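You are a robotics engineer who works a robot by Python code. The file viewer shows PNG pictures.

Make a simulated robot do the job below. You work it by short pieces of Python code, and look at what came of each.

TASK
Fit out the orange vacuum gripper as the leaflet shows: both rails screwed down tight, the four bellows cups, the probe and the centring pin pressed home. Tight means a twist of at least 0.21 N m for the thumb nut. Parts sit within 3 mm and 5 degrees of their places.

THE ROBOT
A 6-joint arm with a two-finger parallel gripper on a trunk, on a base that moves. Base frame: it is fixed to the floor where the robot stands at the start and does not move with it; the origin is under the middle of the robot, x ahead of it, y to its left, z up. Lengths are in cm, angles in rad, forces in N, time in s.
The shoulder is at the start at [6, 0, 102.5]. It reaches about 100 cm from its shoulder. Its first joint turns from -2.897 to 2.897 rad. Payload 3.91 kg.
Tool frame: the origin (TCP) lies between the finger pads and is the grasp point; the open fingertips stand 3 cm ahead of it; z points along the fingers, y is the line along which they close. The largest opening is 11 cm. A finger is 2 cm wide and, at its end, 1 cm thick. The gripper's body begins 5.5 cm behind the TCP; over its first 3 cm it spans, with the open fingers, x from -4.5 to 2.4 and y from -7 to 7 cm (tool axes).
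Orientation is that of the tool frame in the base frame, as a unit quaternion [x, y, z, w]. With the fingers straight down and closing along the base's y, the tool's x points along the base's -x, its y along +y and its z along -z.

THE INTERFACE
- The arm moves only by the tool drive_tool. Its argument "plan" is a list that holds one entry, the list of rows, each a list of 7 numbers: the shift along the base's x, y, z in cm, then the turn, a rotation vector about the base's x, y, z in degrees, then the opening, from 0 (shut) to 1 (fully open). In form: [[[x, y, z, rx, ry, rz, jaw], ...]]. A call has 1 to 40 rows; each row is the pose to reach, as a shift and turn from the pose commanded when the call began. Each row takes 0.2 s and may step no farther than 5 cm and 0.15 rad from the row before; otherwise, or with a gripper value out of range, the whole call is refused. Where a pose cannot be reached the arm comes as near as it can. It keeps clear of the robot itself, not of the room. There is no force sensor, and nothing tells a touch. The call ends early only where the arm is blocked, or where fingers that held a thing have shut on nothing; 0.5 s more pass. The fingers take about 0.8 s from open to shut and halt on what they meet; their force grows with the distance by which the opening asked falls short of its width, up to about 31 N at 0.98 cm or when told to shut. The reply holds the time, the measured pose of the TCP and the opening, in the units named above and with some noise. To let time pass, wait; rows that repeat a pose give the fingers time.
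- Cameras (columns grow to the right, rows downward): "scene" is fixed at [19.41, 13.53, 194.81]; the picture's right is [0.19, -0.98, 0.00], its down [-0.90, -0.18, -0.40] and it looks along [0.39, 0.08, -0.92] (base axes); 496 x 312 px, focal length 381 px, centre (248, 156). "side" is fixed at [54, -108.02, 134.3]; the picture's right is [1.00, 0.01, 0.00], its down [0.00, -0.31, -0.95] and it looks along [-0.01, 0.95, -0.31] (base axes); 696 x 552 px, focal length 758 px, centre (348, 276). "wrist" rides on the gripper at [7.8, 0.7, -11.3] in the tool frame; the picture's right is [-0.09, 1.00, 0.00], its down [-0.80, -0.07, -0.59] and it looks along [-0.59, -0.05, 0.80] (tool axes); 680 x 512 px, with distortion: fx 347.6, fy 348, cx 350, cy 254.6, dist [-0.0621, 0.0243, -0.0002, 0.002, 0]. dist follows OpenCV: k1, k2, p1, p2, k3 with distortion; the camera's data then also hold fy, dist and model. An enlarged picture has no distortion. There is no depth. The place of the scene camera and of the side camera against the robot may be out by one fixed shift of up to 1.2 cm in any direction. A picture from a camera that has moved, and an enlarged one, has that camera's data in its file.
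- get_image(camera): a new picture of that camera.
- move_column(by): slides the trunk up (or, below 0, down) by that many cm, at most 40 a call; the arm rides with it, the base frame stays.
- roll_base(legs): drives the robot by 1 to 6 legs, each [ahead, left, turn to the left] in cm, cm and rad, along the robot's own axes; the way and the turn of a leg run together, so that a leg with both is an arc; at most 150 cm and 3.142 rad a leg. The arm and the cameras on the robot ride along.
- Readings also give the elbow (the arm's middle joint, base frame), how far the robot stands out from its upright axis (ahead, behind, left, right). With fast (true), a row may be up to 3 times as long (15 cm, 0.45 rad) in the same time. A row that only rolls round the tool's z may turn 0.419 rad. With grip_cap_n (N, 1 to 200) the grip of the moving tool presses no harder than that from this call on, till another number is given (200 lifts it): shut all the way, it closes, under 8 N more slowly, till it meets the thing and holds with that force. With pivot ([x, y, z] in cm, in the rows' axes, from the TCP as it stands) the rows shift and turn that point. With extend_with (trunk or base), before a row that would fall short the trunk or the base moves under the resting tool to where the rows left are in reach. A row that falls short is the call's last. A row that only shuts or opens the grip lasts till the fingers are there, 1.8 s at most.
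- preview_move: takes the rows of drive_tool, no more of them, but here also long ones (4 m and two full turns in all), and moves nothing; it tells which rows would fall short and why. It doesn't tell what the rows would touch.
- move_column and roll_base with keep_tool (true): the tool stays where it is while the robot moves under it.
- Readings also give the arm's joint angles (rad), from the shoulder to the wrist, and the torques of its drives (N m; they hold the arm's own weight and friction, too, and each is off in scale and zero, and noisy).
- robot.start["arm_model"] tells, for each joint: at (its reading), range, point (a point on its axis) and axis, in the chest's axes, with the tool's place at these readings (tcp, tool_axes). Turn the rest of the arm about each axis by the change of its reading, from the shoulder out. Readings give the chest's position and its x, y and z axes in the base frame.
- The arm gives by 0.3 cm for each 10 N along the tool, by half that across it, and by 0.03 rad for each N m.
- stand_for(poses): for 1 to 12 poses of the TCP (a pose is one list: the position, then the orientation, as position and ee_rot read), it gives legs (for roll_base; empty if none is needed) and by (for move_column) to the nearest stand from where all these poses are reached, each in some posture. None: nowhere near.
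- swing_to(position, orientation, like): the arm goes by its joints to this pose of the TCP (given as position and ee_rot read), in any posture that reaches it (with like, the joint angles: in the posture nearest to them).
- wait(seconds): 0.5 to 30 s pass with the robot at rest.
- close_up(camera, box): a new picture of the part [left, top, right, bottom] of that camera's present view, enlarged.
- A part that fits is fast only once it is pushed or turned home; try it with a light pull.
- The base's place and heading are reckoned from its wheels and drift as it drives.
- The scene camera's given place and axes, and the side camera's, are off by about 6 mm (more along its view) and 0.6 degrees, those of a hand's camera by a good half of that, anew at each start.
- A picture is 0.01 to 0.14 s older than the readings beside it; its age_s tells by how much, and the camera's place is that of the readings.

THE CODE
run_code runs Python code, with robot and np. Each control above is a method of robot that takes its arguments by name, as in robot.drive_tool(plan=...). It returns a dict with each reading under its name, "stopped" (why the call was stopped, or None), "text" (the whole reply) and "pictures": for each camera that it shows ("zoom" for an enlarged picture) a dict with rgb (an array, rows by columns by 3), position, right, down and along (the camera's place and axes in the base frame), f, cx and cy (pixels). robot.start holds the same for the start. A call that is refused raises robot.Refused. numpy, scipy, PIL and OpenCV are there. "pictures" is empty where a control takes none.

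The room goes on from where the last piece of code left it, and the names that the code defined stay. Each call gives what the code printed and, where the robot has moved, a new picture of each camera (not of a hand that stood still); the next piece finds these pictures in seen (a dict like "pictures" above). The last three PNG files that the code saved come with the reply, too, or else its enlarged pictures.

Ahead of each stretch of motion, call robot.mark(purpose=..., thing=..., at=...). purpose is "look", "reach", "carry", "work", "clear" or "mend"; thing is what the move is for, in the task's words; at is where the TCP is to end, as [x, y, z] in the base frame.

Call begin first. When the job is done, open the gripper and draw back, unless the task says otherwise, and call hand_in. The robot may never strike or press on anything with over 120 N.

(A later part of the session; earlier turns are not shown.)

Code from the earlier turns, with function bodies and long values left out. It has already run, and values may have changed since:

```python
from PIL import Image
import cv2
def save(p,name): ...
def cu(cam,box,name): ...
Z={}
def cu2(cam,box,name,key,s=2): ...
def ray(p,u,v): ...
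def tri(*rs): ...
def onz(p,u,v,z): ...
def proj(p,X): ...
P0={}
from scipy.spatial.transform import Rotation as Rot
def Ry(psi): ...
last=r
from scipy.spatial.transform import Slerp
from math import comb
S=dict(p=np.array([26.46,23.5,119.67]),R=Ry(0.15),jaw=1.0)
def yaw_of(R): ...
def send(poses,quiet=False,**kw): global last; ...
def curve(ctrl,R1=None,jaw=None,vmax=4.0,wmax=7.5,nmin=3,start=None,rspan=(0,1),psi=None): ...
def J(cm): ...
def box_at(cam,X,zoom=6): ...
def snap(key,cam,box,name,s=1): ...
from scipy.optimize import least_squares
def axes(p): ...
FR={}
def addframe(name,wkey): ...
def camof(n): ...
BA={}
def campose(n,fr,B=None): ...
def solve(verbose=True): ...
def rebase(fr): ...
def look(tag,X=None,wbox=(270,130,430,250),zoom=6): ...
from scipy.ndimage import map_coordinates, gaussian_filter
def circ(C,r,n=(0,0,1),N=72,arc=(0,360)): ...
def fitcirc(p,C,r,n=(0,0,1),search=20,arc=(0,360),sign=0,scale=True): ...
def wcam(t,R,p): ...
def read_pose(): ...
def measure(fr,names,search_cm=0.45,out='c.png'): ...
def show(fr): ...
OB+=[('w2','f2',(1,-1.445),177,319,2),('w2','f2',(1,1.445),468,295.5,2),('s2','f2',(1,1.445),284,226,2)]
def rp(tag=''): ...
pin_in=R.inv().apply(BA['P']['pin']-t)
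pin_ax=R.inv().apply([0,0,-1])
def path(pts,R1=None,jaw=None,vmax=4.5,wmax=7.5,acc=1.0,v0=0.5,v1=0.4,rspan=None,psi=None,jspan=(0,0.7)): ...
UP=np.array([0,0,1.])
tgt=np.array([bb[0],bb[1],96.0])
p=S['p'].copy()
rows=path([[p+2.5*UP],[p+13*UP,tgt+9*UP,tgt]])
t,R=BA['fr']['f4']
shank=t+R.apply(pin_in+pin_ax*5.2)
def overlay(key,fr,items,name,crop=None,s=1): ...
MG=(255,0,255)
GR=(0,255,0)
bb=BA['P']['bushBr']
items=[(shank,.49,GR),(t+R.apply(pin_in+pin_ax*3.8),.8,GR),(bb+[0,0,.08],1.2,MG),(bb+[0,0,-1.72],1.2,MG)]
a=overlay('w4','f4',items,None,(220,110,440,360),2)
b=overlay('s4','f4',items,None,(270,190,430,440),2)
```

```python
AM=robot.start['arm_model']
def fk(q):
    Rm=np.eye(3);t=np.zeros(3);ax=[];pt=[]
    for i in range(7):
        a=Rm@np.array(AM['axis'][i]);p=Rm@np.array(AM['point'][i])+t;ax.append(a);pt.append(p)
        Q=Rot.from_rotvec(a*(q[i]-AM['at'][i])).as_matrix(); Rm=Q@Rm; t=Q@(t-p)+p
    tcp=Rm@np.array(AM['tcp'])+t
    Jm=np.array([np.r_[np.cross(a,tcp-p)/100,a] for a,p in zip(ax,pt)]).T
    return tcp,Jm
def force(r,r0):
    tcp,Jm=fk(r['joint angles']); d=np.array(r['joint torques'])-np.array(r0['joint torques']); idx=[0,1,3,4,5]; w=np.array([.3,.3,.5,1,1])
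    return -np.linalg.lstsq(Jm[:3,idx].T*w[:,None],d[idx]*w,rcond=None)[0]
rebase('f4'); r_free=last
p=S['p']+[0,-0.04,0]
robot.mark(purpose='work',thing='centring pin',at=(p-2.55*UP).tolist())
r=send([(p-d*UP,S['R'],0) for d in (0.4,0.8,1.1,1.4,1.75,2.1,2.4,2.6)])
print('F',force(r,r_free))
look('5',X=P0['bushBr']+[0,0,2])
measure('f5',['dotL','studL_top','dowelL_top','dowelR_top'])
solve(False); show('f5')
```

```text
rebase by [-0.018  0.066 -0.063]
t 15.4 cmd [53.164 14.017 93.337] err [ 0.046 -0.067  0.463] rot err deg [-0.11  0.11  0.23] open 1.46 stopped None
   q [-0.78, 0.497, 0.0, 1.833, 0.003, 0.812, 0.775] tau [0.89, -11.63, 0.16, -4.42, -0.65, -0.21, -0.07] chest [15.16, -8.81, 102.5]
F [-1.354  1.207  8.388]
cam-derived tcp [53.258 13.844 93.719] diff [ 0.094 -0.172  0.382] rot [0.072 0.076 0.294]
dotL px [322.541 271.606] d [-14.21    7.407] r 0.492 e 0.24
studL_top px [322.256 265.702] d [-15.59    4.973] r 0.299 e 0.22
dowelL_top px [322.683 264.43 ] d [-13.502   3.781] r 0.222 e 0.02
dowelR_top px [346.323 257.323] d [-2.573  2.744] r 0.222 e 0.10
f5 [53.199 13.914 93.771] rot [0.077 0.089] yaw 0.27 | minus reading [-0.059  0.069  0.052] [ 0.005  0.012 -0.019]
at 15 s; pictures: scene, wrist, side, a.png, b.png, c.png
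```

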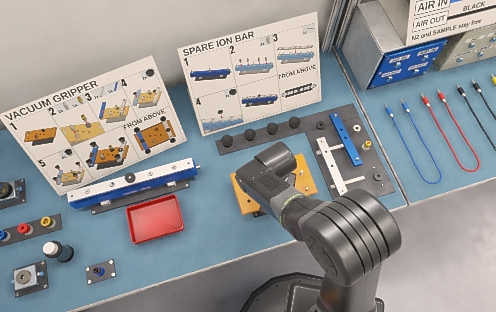

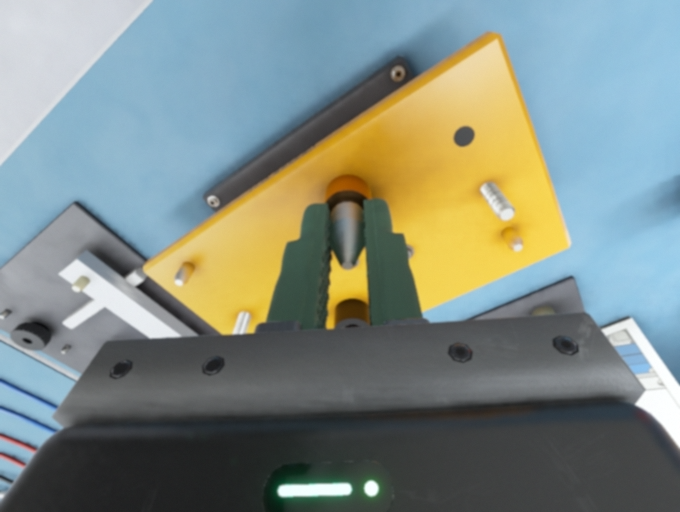

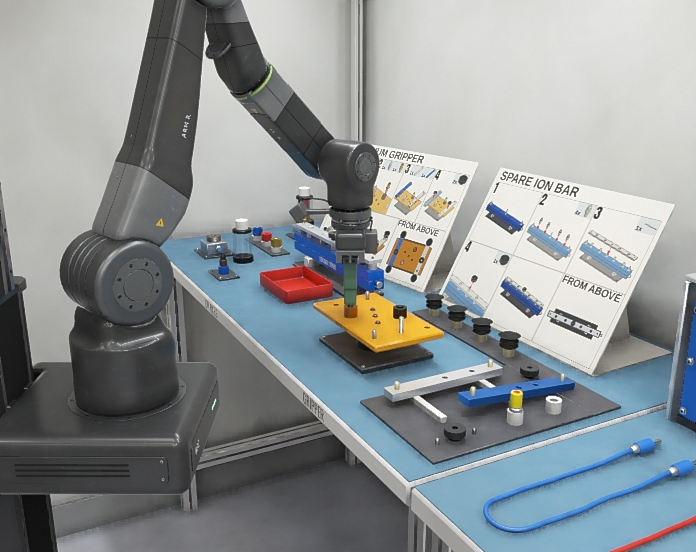

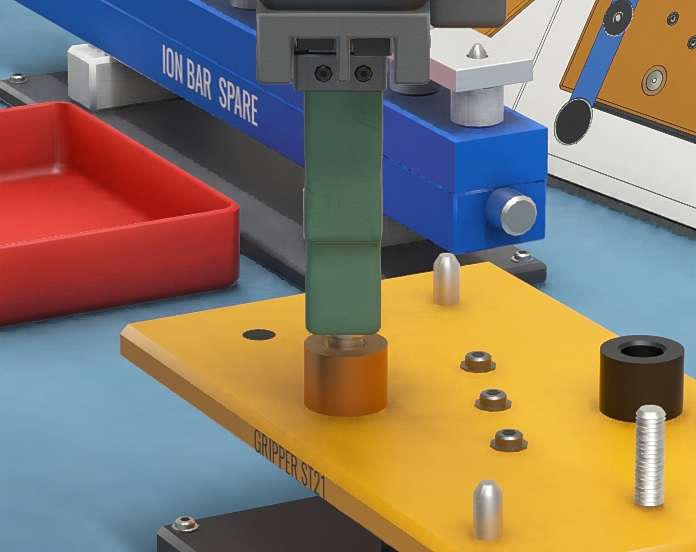

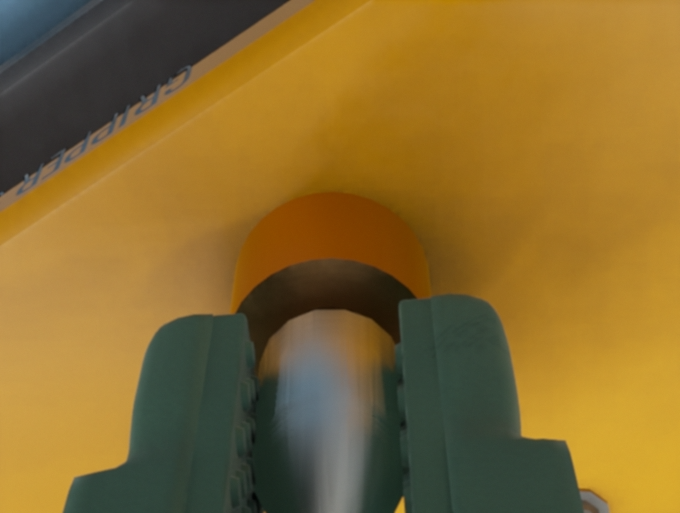

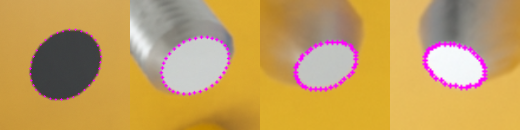

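```python
p=S['p'].copy()
robot.mark(purpose='work',thing='centring pin',at=[53.18,13.97,93.35])
r=send([(p-d*UP,S['R'],0) for d in (0.25,0.5,0.75,0.9)])
print('F',force(r,r_free))
look('6',X=P0['bushBr']+[0,0,2])
measure('f6',['dotL','studL_top','dowelL_top','dowelR_top'])
solve(False); show('f6')
```

```text
t 16.4 cmd [53.164 14.017 92.437] err [ 0.076 -0.027  0.823] rot err deg [-0.   -0.11  0.23] open 1.46 stopped None
   q [-0.78, 0.508, 0.0, 1.838, 0.002, 0.794, 0.778] tau [0.44, -7.25, 0.1, -2.16, -0.09, -0.19, -0.1] chest [15.12, -8.83, 102.5]
F [-0.96   0.592 19.308]
cam-derived tcp [53.238 13.954 93.238] diff [ 0.074 -0.062  0.801] rot [ 0.008 -0.13   0.239]
dotL px [339.571 262.575] d [1.614 1.654] r 0.494 e 0.25
studL_top px [340.241 262.129] d [1.559 0.272] r 0.300 e 0.18
dowelL_top px [338.779 259.834] d [ 0.654 -0.068] r 0.223 e 0.05
dowelR_top px [352.912 255.148] d [4.375 1.048] r 0.223 e 0.22
f6 [53.214 13.93  93.26 ] rot [ 0.034 -0.126] yaw 0.21 | minus reading [-0.025 -0.024  0.023] [ 0.026  0.003 -0.027]
at 16 s; pictures: scene, wrist, side, a.png, b.png, c.png
```

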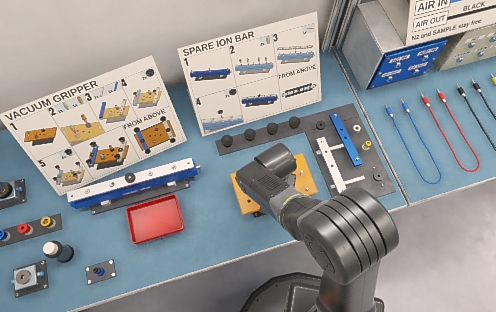

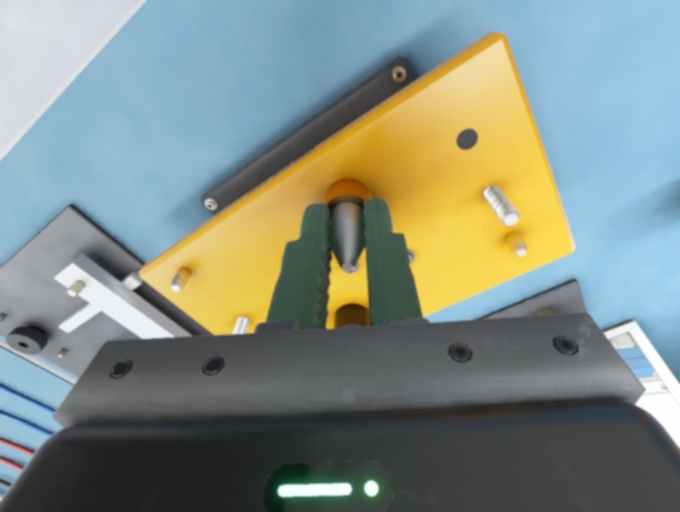

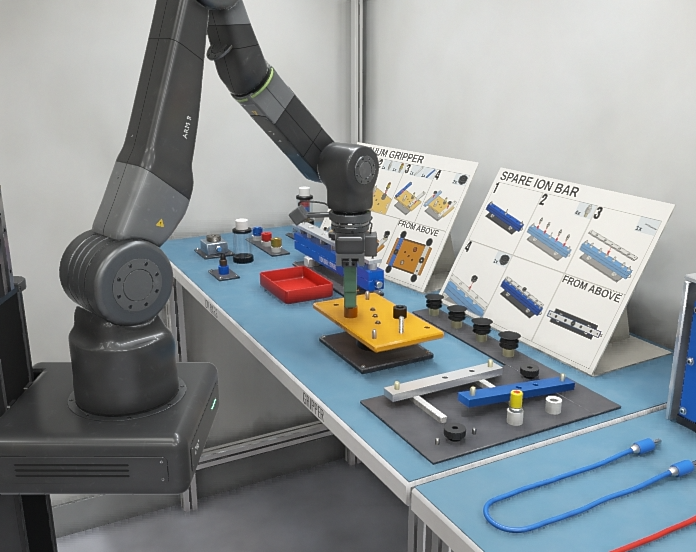

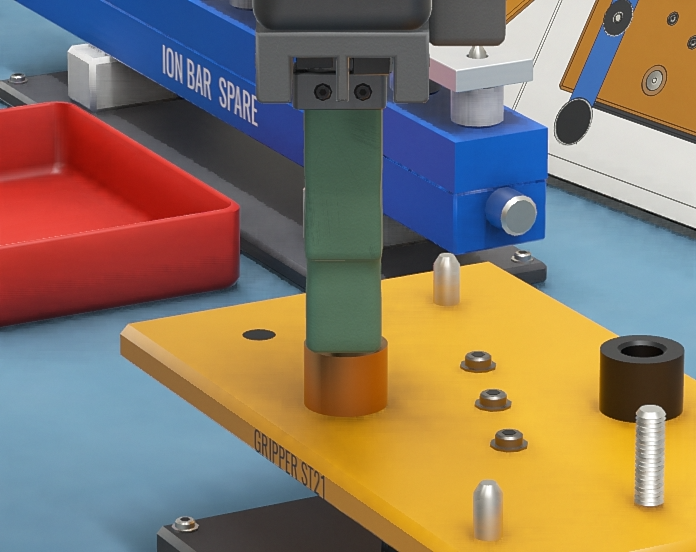

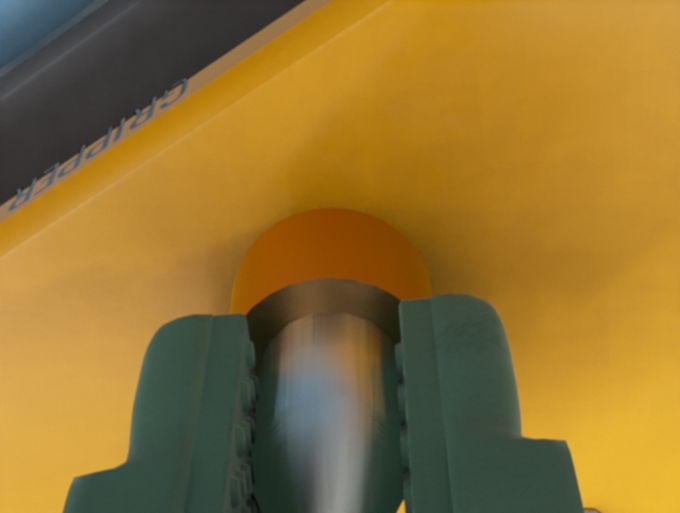

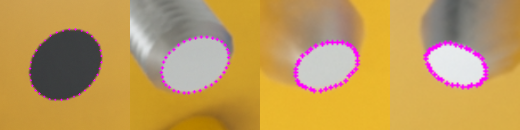

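```python
p=S['p'].copy()
robot.mark(purpose='work',thing='centring pin',at=[53.18,13.97,93.55])
r=send([(p+d*UP,S['R'],0) for d in (0.5,0.9,1.12)])
print('F',force(r,r_free))
look('7',X=P0['bushBr']+[0,0,2])
measure('f7',['dotL','studL_top','dowelL_top','dowelR_top'],out='x.jpg')
solve(False); show('f7')
def combo(keys,crops,name='a.png',s=1):
    ims=[cv2.resize(Z[k]['rgb'][c[1]:c[3],c[0]:c[2]],None,fx=s,fy=s,interpolation=cv2.INTER_CUBIC) for k,c in zip(keys,crops)]
    Image.fromarray(np.hstack(ims)).save(name)
import os
os.remove('b.png')
combo(['w7','s7'],[(200,190,460,450),(260,200,440,460)])
```

```text
t 17.5 cmd [53.164 14.017 93.557] err [ 0.076 -0.027 -0.137] rot err deg [-0.11  0.23  0.34] open 1.46 stopped None
   q [-0.778, 0.503, 0.0, 1.834, 0.005, 0.808, 0.775] tau [1.15, -19.28, 0.23, -8.83, -1.43, -0.26, -0.11] chest [15.35, -8.68, 102.46]
F [ -1.261   0.94  -10.984]
cam-derived tcp [53.194 13.855 93.481] diff [ 0.03  -0.161 -0.076] rot [-0.109  0.299  0.27 ]
dotL px [331.679 258.072] d [-5.556 -3.048] r 0.498 e 0.25
studL_top px [331.026 258.348] d [-4.669 -1.781] r 0.303 e 0.13
dowelL_top px [335.232 258.047] d [-3.847 -1.072] r 0.224 e 0.05
dowelR_top px [341.061 255.039] d [-8.088  0.532] r 0.224 e 0.04
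f7 [53.233 13.911 93.446] rot [-0.08   0.301] yaw 0.26 | minus reading [ 0.038  0.056 -0.035] [ 0.03   0.003 -0.015]
at 17 s; pictures: scene, wrist, side, a.png
```

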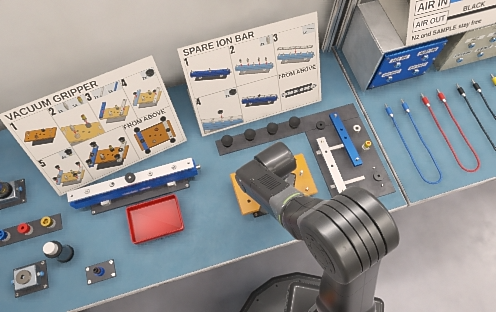

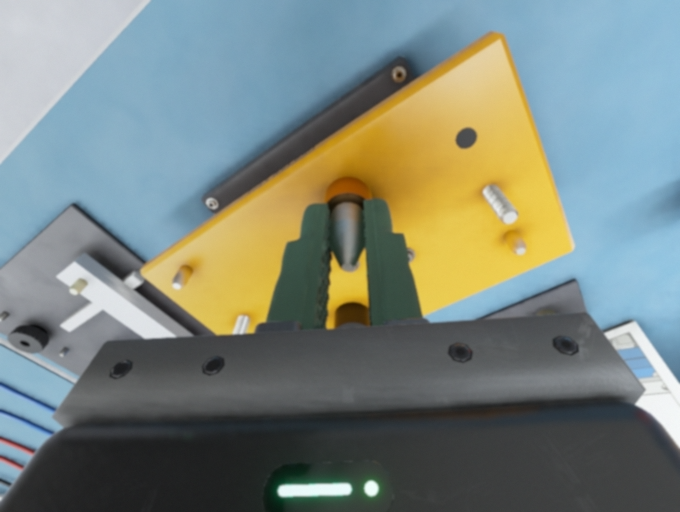

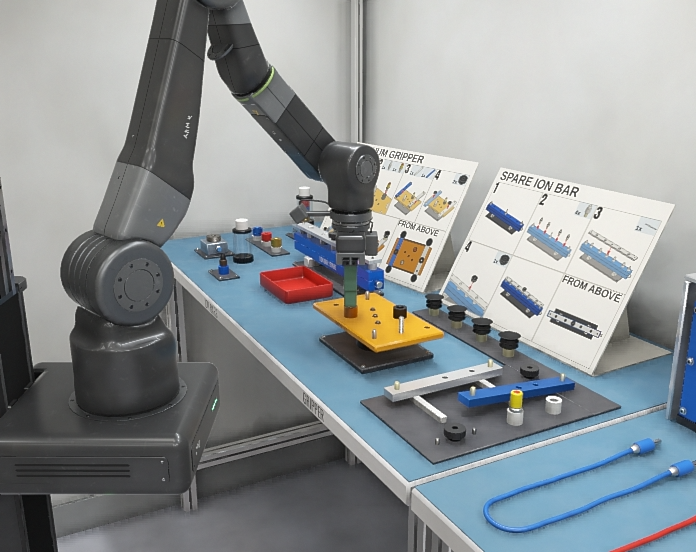

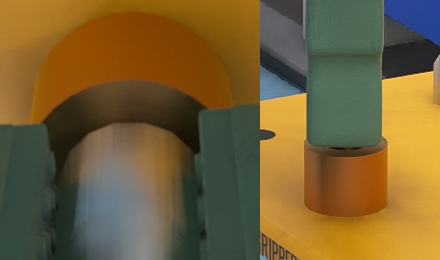

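```python
snap('w7t','wrist',[290,190,410,280],'b.png')
bb=BA['P']['bushBr']
for key,fr in [('w3','f3'),('w4','f4'),('w5','f5'),('w6','f6'),('w7','f7')]:
    q=campose(key,fr); t,R=BA['fr'][fr]
    g=q['rgb'][:,322:336].astype(float).mean((1,2)); d=np.abs(np.gradient(gaussian_filter(g,1)))
    v=300+d[300:325].argmax(); v=v+.5+0.5*(d[v-1]-d[v+1])/(d[v-1]-2*d[v]+d[v+1])
    o,dd=ray(q,329,v); x=t[0]-0.8; X=o+dd*(x-o[0])/dd[0]
    print(key,'shoulder v %.1f'%v,'z %.3f'%X[2],'below tcp %.3f'%(t[2]-X[2]))
combo(['s5','s6','s7'],[(290,290,400,400)]*3,s=3)
```

```text
w3 shoulder v 309.7 z 84.377 below tcp 3.290
w4 shoulder v 310.0 z 92.647 below tcp 3.261
w5 shoulder v 309.7 z 90.503 below tcp 3.270
w6 shoulder v 316.7 z 90.178 below tcp 3.091
w7 shoulder v 313.1 z 90.234 below tcp 3.212
at 17 s; pictures: b.png, a.png
```

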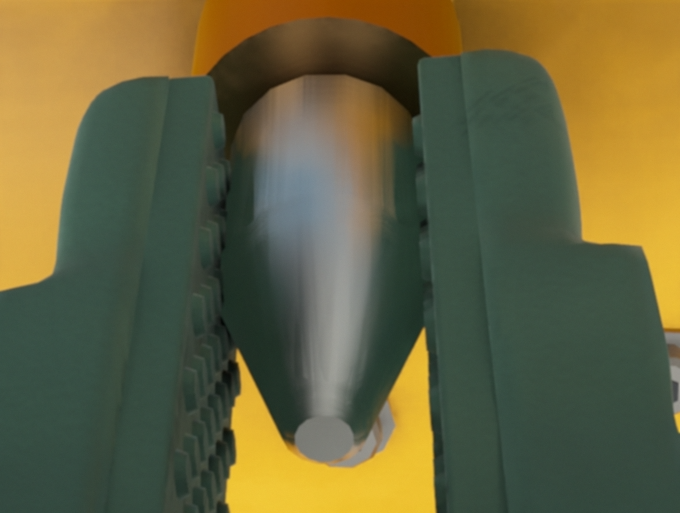

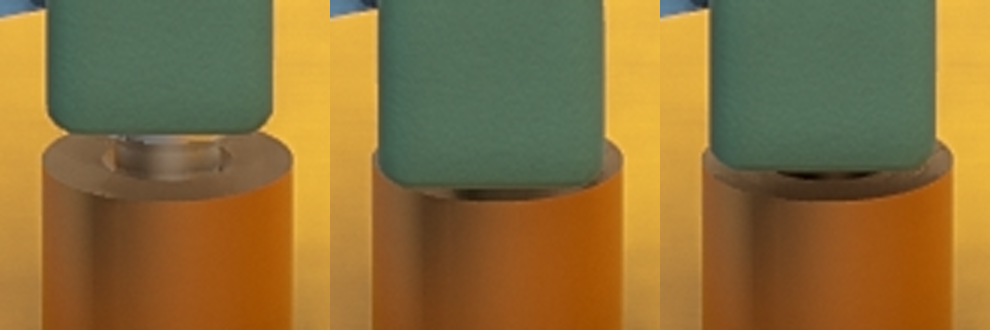

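```python
p=S['p'].copy()
robot.mark(purpose='work',thing='centring pin',at=[53.18,13.97,93.1])
r=send([(p-d*UP,S['R'],0) for d in (0.5,1.0,1.4,1.7)])
print('F',force(r,r_free))
look('8',X=P0['bushBr']+[0,0,2])
measure('f8',['dotL','studL_top','dowelL_top','dowelR_top'],out='x.jpg')
solve(False); show('f8')
def edgev(g,a,b):
    d=np.abs(np.gradient(gaussian_filter(g,1))); v=a+d[a:b].argmax(); return v+.5+0.5*(d[v-1]-d[v+1])/(d[v-1]-2*d[v]+d[v+1])
for key,fr in [('w3','f3'),('w5','f5'),('w6','f6'),('w7','f7'),('w8','f8')]:
    g=Z[key]['rgb'][:,322:336].astype(float)
    print(key,'shoulder v %.1f'%edgev(g.mean((1,2)),300,335),'bush edge %.1f'%edgev(g[...,0].mean(1),250,295))
snap('w8t','wrist',[290,190,410,280],'b.png')
combo(['s6','s7','s8'],[(290,290,400,400)]*3,s=3)
```

```text
t 18.4 cmd [53.164 14.017 91.857] err [ 0.006 -0.137  1.123] rot err deg [-0.11 -0.46  0.23] open 1.48 stopped None
   q [-0.784, 0.513, 0.0, 1.843, -0.005, 0.782, 0.785] tau [-1.13, -4.69, 0.16, -0.76, 1.11, -0.34, -0.06] chest [15.17, -8.92, 102.57]
F [ 2.41  -3.462 26.652]
cam-derived tcp [53.26  13.929 92.992] diff [ 0.096 -0.087  1.135] rot [ 0.093 -0.388  0.298]
dotL px [338.997 269.339] d [1.539 4.715] r 0.495 e 0.26
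studL_top px [337.388 266.346] d [1.101 3.973] r 0.300 e 0.03
dowelL_top px [339.145 263.252] d [1.138 3.32 ] r 0.223 e 0.06
dowelR_top px [353.517 257.509] d [4.504 1.987] r 0.222 e 0.06
f8 [53.212 13.908 93.003] rot [ 0.066 -0.38 ] yaw 0.29 | minus reading [-0.047 -0.021  0.011] [-0.028  0.007 -0.004]
w3 shoulder v 309.7 bush edge 280.3
w5 shoulder v 309.7 bush edge 258.8
w6 shoulder v 316.7 bush edge 278.3
w7 shoulder v 313.1 bush edge 270.3
w8 shoulder v 328.5 bush edge 288.9
at 18 s; pictures: scene, wrist, side, b.png, a.png
```

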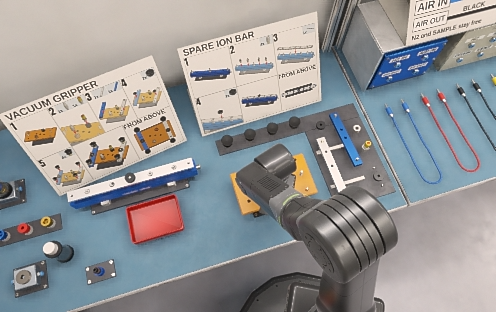

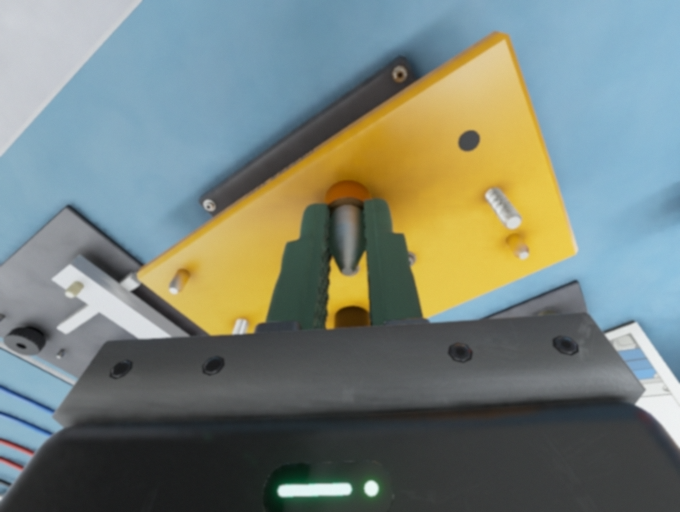

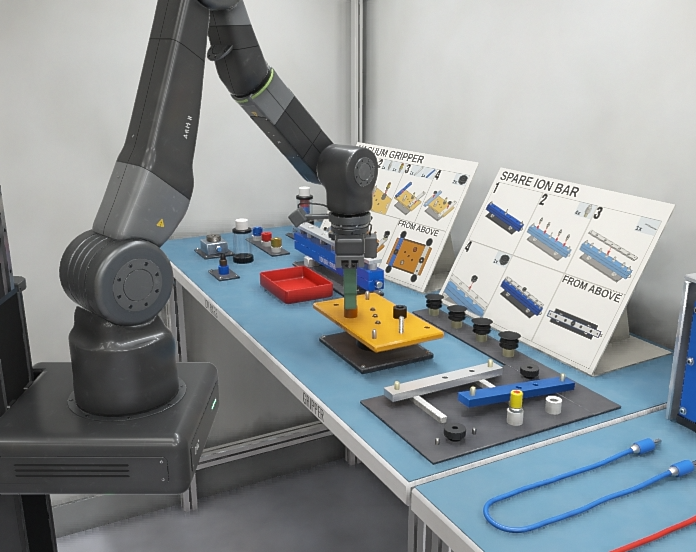

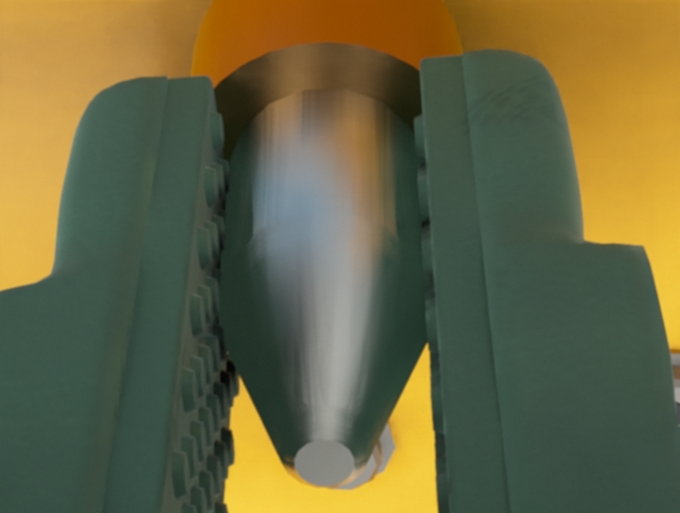

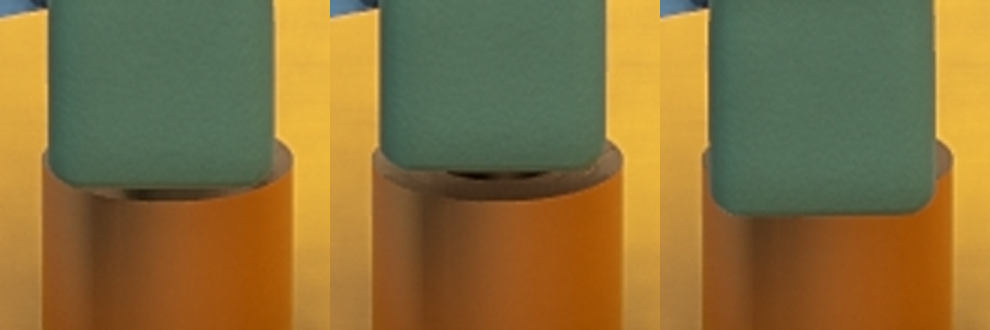

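```python
q=campose('w4','f4'); bb=BA['P']['bushBr']
for nm,u,v,dx in [('far wall bottom',326,247,0.52),('near rim',326,228,-0.6),('outer near top',326,181.5,-1.2),('outer near bottom',326,126.5,-1.2),('shank end',331,274.5,-0.49)]:
    o,d=ray(q,u,v); print(nm,o+d*(bb[0]+dx-o[0])/d[0])
q=campose('s4','f4')
for nm,u,v,dy in [('shank end',344.5,314,-0.4),('bush top',345.7,343,0)]:
    o,d=ray(q,u,v); print(nm,o+d*(bb[1]+dy-o[1])/d[1])
snap('hold_sc','scene',box_at('scene',P0['pin']+[-3,-1.5,-3.5],9),'b.png',2)
snap('hold_sd','side',box_at('side',P0['pin']+[-3,-1.5,-3.5],10),'c.png',1)
snap('lf','side',[356,205,396,245],'a.png')
```

```text
far wall bottom [53.735 13.865 88.251]
near rim [52.615 13.983 90.109]
outer near top [52.015 14.038 90.117]
outer near bottom [52.015 14.023 88.322]
shank end [52.725 14.04  91.161]
shank end [53.205 13.522 90.994]
bush top [53.238 13.922 89.977]
at 18 s; pictures: b.png, c.png, a.png
```

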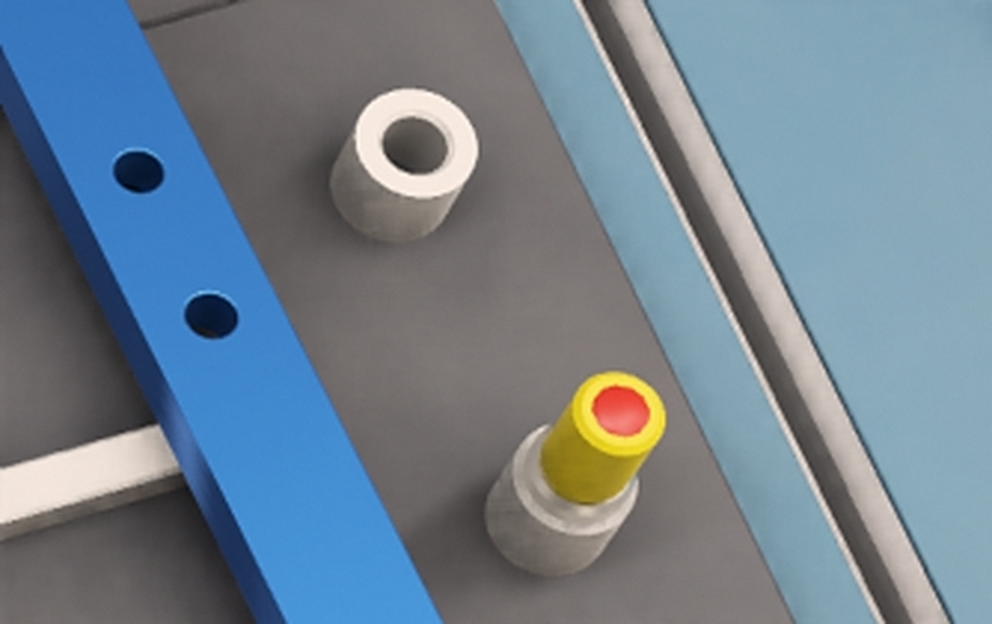

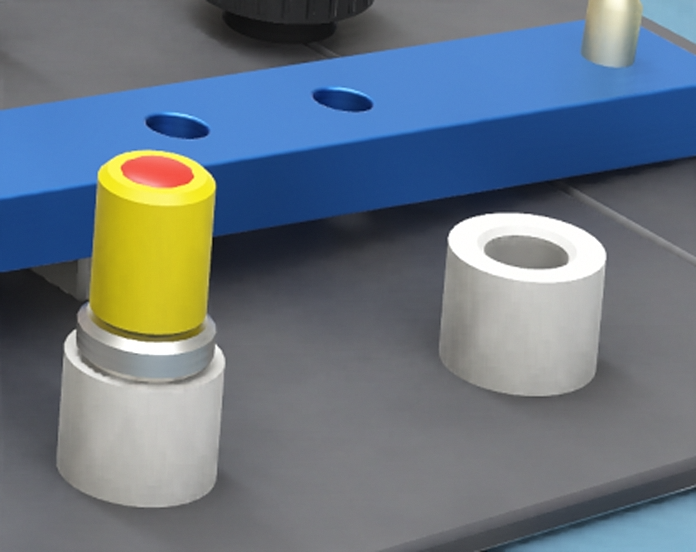

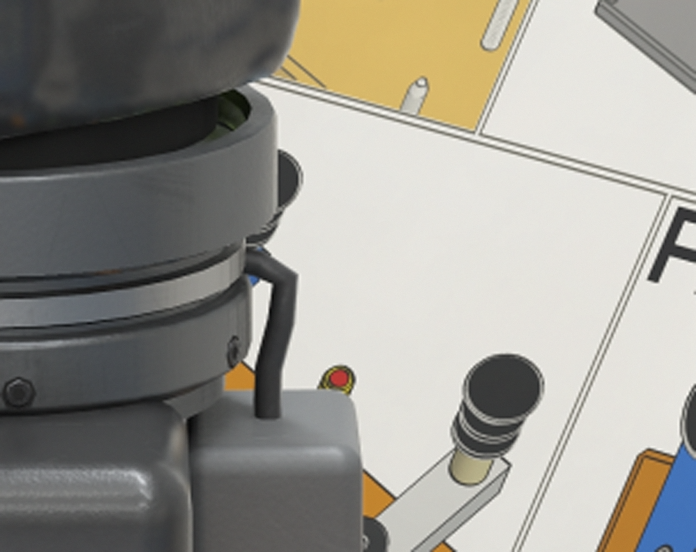

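```python
p=S['p'].copy()
robot.mark(purpose='work',thing='centring pin',at=[53.18,13.97,93.45])
r=send([(p+d*UP,S['R'],0) for d in (0.6,1.15,1.45,1.62)])
print('F',force(r,r_free))
look('9',X=P0['bushBr']+[0,0,2])
measure('f9',['dotL','studL_top','dowelL_top','dowelR_top'],out='x.jpg')
solve(False); show('f9')
for key,fr in [('w8','f8'),('w9','f9')]:
    g=Z[key]['rgb'][:,322:336].astype(float)
    print(key,'shoulder v %.1f'%edgev(g.mean((1,2)),300,335),'bush edge %.1f'%edgev(g[...,0].mean(1),250,295))
os.remove('b.png')
combo(['w9','s9'],[(200,190,460,450),(260,200,440,460)])
```

```text
t 19.7 cmd [53.164 14.017 93.477] err [ 0.126 -0.097  0.023] rot err deg [0.   0.11 0.23] open 1.47 stopped None
   q [-0.78, 0.501, 0.0, 1.838, 0.002, 0.803, 0.778] tau [0.75, -17.55, 0.18, -7.17, -0.98, 0.06, -0.12] chest [15.28, -8.74, 102.48]
F [ 0.765  1.108 -6.94 ]
cam-derived tcp [53.269 13.866 93.487] diff [ 0.105 -0.151  0.01 ] rot [0.014 0.021 0.241]
dotL px [332.798 269.92 ] d [-2.162  5.357] r 0.497 e 0.25
studL_top px [336.467 267.225] d [-1.663  6.872] r 0.302 e 0.04
dowelL_top px [336.01  266.319] d [-1.335  6.614] r 0.224 e 0.07
dowelR_top px [344.009 259.365] d [-4.768  5.085] r 0.223 e 0.04
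f9 [53.244 13.902 93.42 ] rot [-0.002  0.032] yaw 0.27 | minus reading [-0.024  0.036 -0.067] [-0.017  0.012  0.028]
w8 shoulder v 328.5 bush edge 288.9
w9 shoulder v 322.7 bush edge 270.7
at 20 s; pictures: scene, wrist, side, a.png
```

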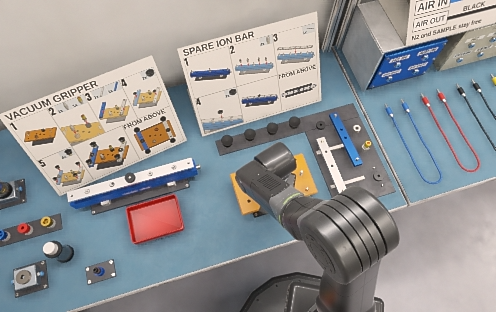

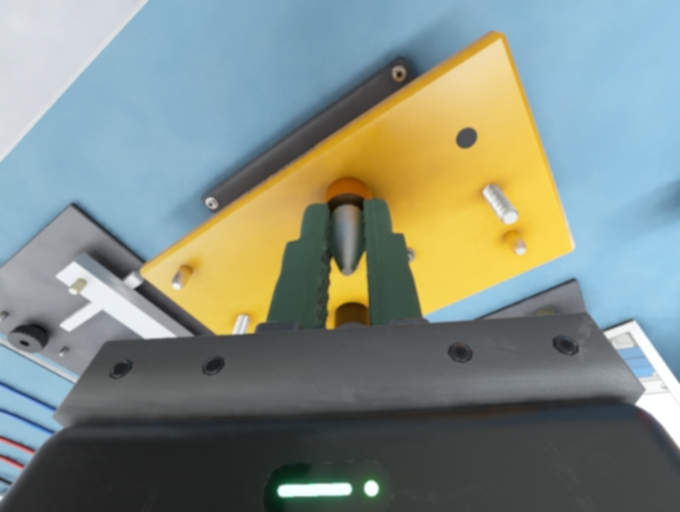

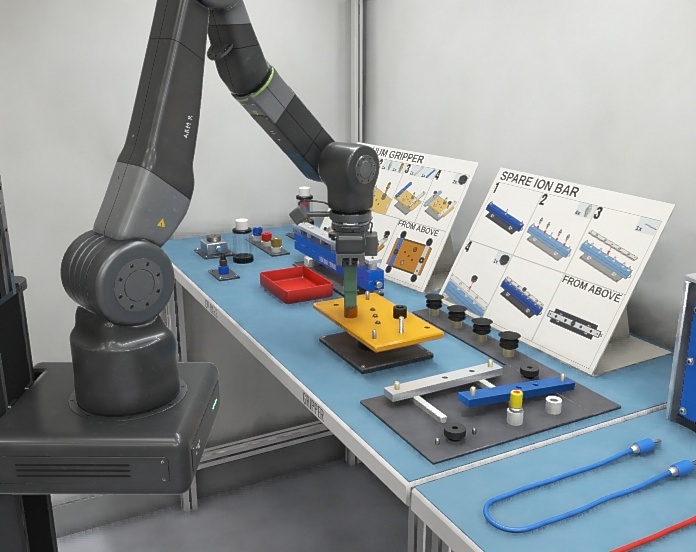

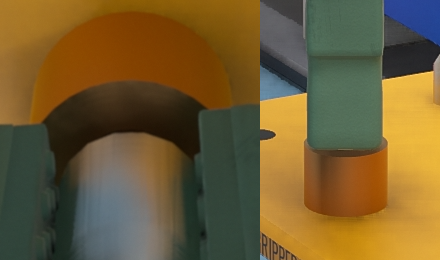

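```python
p=S['p'].copy()
robot.mark(purpose='mend',thing='centring pin',at=[53.22,13.92,93.65])
r=send([(p,S['R'],J(2.2)),(p+0.22*UP,S['R'],J(2.2))])
print('F',force(r,r_free))
look('10',X=P0['bushBr']+[0,0,2])
measure('f10',['dotL','studL_top','dowelL_top','dowelR_top'],out='x.jpg')
solve(False); show('f10')
for key in ['w10']:
    g=Z[key]['rgb'][:,322:336].astype(float)
    print(key,'shoulder v %.1f'%edgev(g.mean((1,2)),290,335),'bush edge %.1f'%edgev(g[...,0].mean(1),240,285))
os.remove('b.png')
combo(['w10','s10'],[(200,190,460,450),(260,200,440,460)],s=2)
```

```text
t 20.8 cmd [53.164 14.017 93.697] err [-0.004 -0.097  0.163] rot err deg [0.   0.   0.23] open 2.17 stopped None
   q [-0.78, 0.492, 0.0, 1.836, 0.0, 0.812, 0.778] tau [0.42, -15.09, 0.11, -6.37, -0.64, 0.05, -0.08] chest [15.24, -8.78, 102.49]
F [ 0.874  0.207 -1.259]
cam-derived tcp [53.028 13.718 93.855] diff [-0.135 -0.299  0.158] rot [-0.08  -0.033  0.172]
dotL px [330.267 250.959] d [ -7.215 -10.809] r 0.501 e 0.24
studL_top px [329.397 253.023] d [-6.446 -9.015] r 0.303 e 0.21
dowelL_top px [333.09 251.33] d [-5.704 -6.665] r 0.225 e 0.19
dowelR_top px [333.761 251.415] d [-13.756  -6.205] r 0.225 e 0.05
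f10 [53.157 13.811 93.823] rot [-0.055 -0.045] yaw 0.22 | minus reading [ 0.128  0.093 -0.032] [ 0.025 -0.012  0.051]
w10 shoulder v 317.9 bush edge 259.4
at 21 s; pictures: scene, wrist, side, a.png
```

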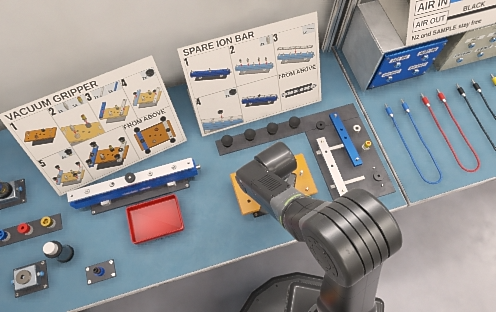

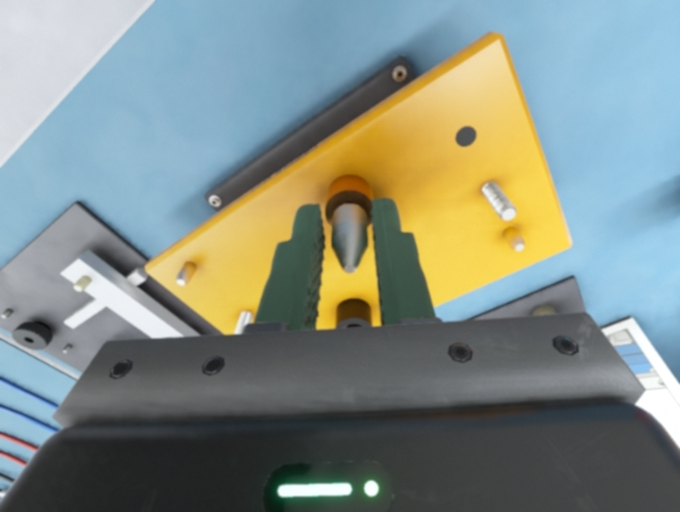

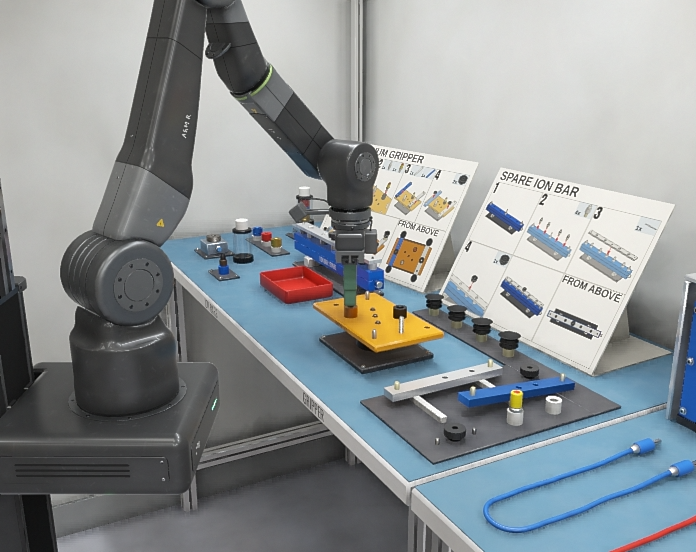

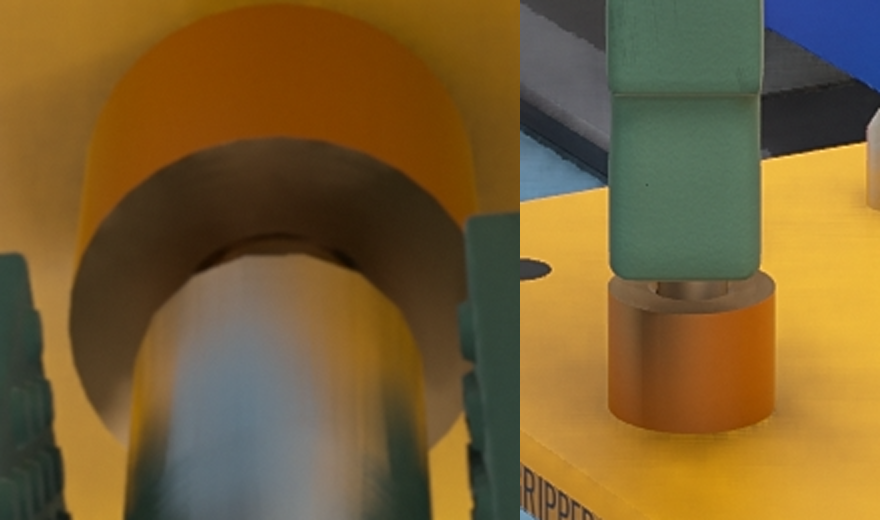

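```python
rebase('f10')
p=np.array([53.215,13.92,93.93])
robot.mark(purpose='mend',thing='centring pin',at=[53.215,13.92,93.4])
r=send([(p,S['R'],J(2.2)),(p,S['R'],0)]+[(p+d*UP,S['R'],0) for d in (0.4,0.9,1.3)])
print('F',force(r,r_free))
def chk(tag,names=('dotL','studL_top','dowelL_top','dowelR_top'),X=None):
    import io,contextlib
    with contextlib.redirect_stdout(io.StringIO()):
        look(tag,X=X); measure('f'+tag,list(names),out='x.jpg'); 
    pnp('f'+tag); show('f'+tag)
def pnp(fr):
    ob=[o for o in OB if o[1]==fr]
    def res(x):
        BA['fr'][fr]=(FR[fr][0]+x[:3],Rot.from_rotvec(x[3:],degrees=True)*FR[fr][1])
        return np.concatenate([(proj(campose(n,fr),BA['P'][pt])-[u,v])/s for n,_,pt,u,v,s in ob]+[x[:3]/.1,x[3:]/.04])
    s=least_squares(res,np.zeros(6),loss='soft_l1'); e=res(s.x)[:-6]
    print('pnp n=%d max res %.2f'%(len(ob),np.abs(e).max() if len(ob) else 0))
chk('11',X=P0['bushBr']+[0,0,2])
os.remove('b.png')
combo(['w11','s11'],[(200,150,460,410),(260,200,440,460)],s=2)
```

```text
rebase by [-0.007 -0.206  0.126]
t 22.5 cmd [53.215 13.92  95.23 ] err [ 0.105  0.07  -0.01 ] rot err deg [-0.11  0.11  0.23] open 1.46 stopped None
   q [-0.778, 0.468, 0.0, 1.819, 0.0, 0.855, 0.777] tau [0.56, -14.49, 0.14, -6.8, -0.68, 0.03, -0.07] chest [15.23, -8.78, 102.49]
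F [ 0.124 -0.038 -0.555]
pnp n=4 max res 0.18
f11 [53.279 13.866 95.227] rot [-0.093 -0.056] yaw 0.26 | minus reading [ 0.095  0.039 -0.032] [ 0.003  0.    -0.003]
at 23 s; pictures: scene, wrist, side, a.png
```

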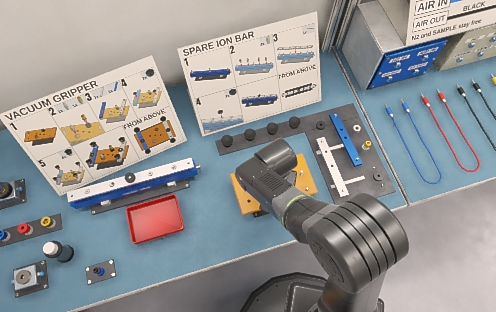

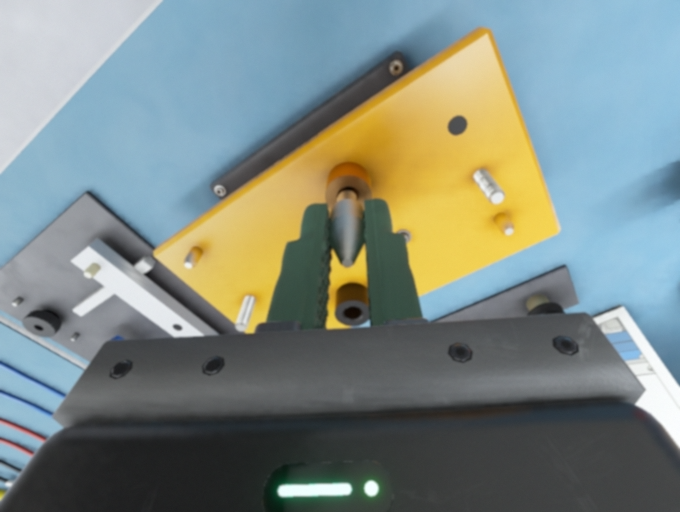

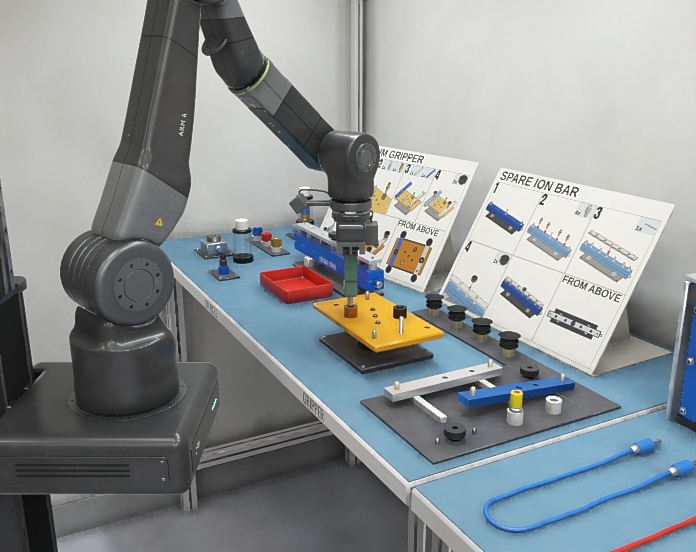

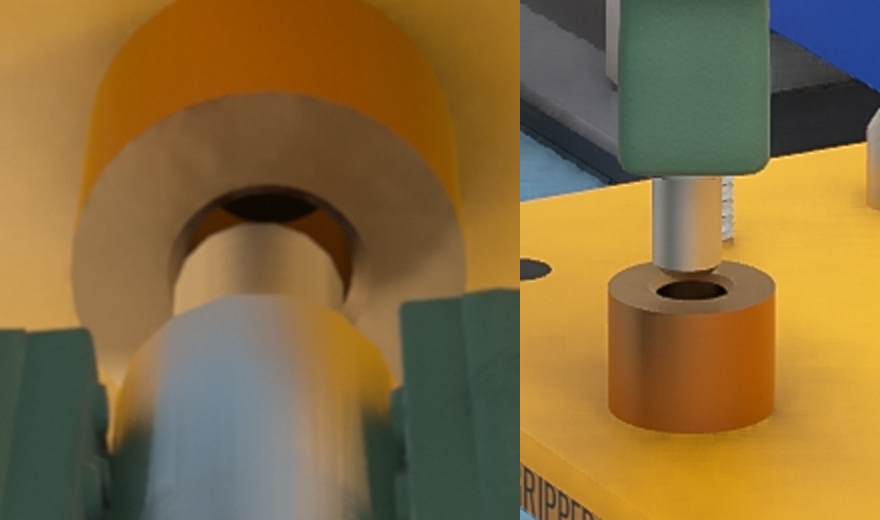

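```python
r_free=last
p=S['p']+[0.04,0.08,0]
robot.mark(purpose='work',thing='centring pin',at=[53.3,13.95,93.4])
r=send([(np.r_[p[:2],z],S['R'],0) for z in (94.95,94.6,94.2,93.8,93.4,93.05,92.8,92.7)])
print('F',force(r,r_free))
chk('12',X=P0['bushBr']+[0,0,2])
def gap(key):
    g=Z[key]['rgb'][:,322:336].astype(float); a=edgev(g.mean((1,2)),292,335); b=edgev(g[...,0].mean(1),240,285); print('shoulder %.1f bush %.1f gap %.1f'%(a,b,a-b))
gap('w12')
os.remove('b.png')
combo(['w12','s12'],[(200,190,460,450),(260,200,440,460)])
```

```text
t 24.3 cmd [53.255 14.    92.7  ] err [0.065 0.04  0.64 ] rot err deg [-0.11 -0.11  0.23] open 1.46 stopped None
   q [-0.78, 0.51, 0.0, 1.833, -0.003, 0.799, 0.782] tau [-1.13, -8.55, 0.02, -2.16, 0.54, -0.35, -0.07] chest [15.24, -8.88, 102.45]
F [ 2.24  -2.435 17.865]
pnp n=4 max res 0.40
f12 [53.344 13.917 93.351] rot [-0.169 -0.144] yaw 0.30 | minus reading [ 0.042 -0.072  0.019] [ 0.004  0.001 -0.011]
shoulder 329.3 bush 263.3 gap 65.9
at 24 s; pictures: scene, wrist, side, a.png
```

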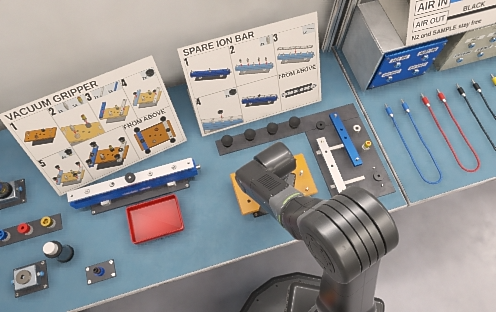

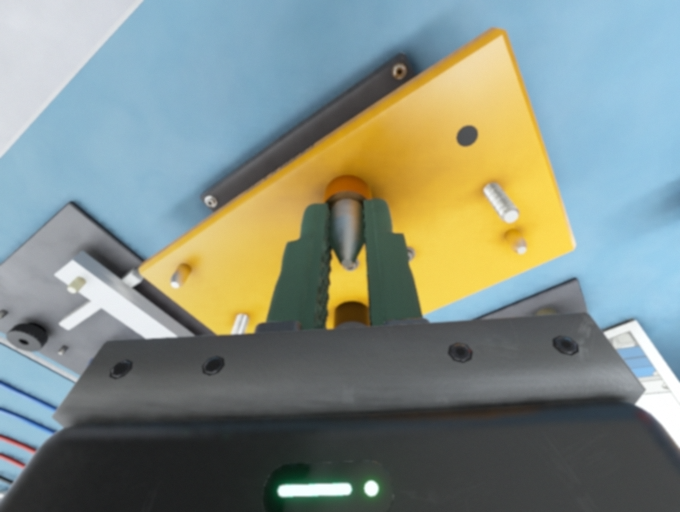

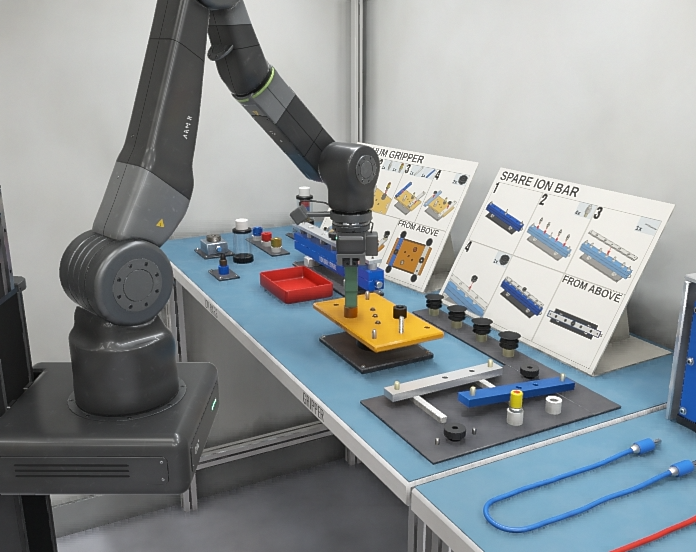

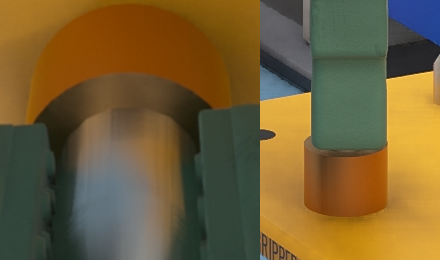

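```python
p=S['p'].copy()
robot.mark(purpose='work',thing='centring pin',at=[53.3,13.95,93.5])
r=send([(np.r_[p[:2],z],S['R'],0) for z in (93.05,93.35,93.5,93.55)])
print('F',force(r,r_free))
chk('13',X=P0['bushBr']+[0,0,2])
gap('w13')
os.remove('b.png')
combo(['w12','w13'],[(260,230,400,350)]*2,s=3)
```

```text
t 25.3 cmd [53.255 14.    93.55 ] err [ 0.085  0.05  -0.21 ] rot err deg [-0.23  0.11  0.23] open 1.46 stopped None
   q [-0.782, 0.508, 0.0, 1.833, -0.003, 0.808, 0.782] tau [0.36, -19.01, 0.21, -8.6, -0.94, -0.41, -0.08] chest [15.2, -8.99, 102.44]
F [ 0.186 -1.182 -9.021]
pnp n=4 max res 0.91
f13 [53.364 13.928 93.362] rot [-0.425  0.134] yaw 0.30 | minus reading [0.167 0.112 0.065] [ 0.012  0.001 -0.019]
shoulder 329.0 bush 262.3 gap 66.7
at 25 s; pictures: scene, wrist, side, a.png
```

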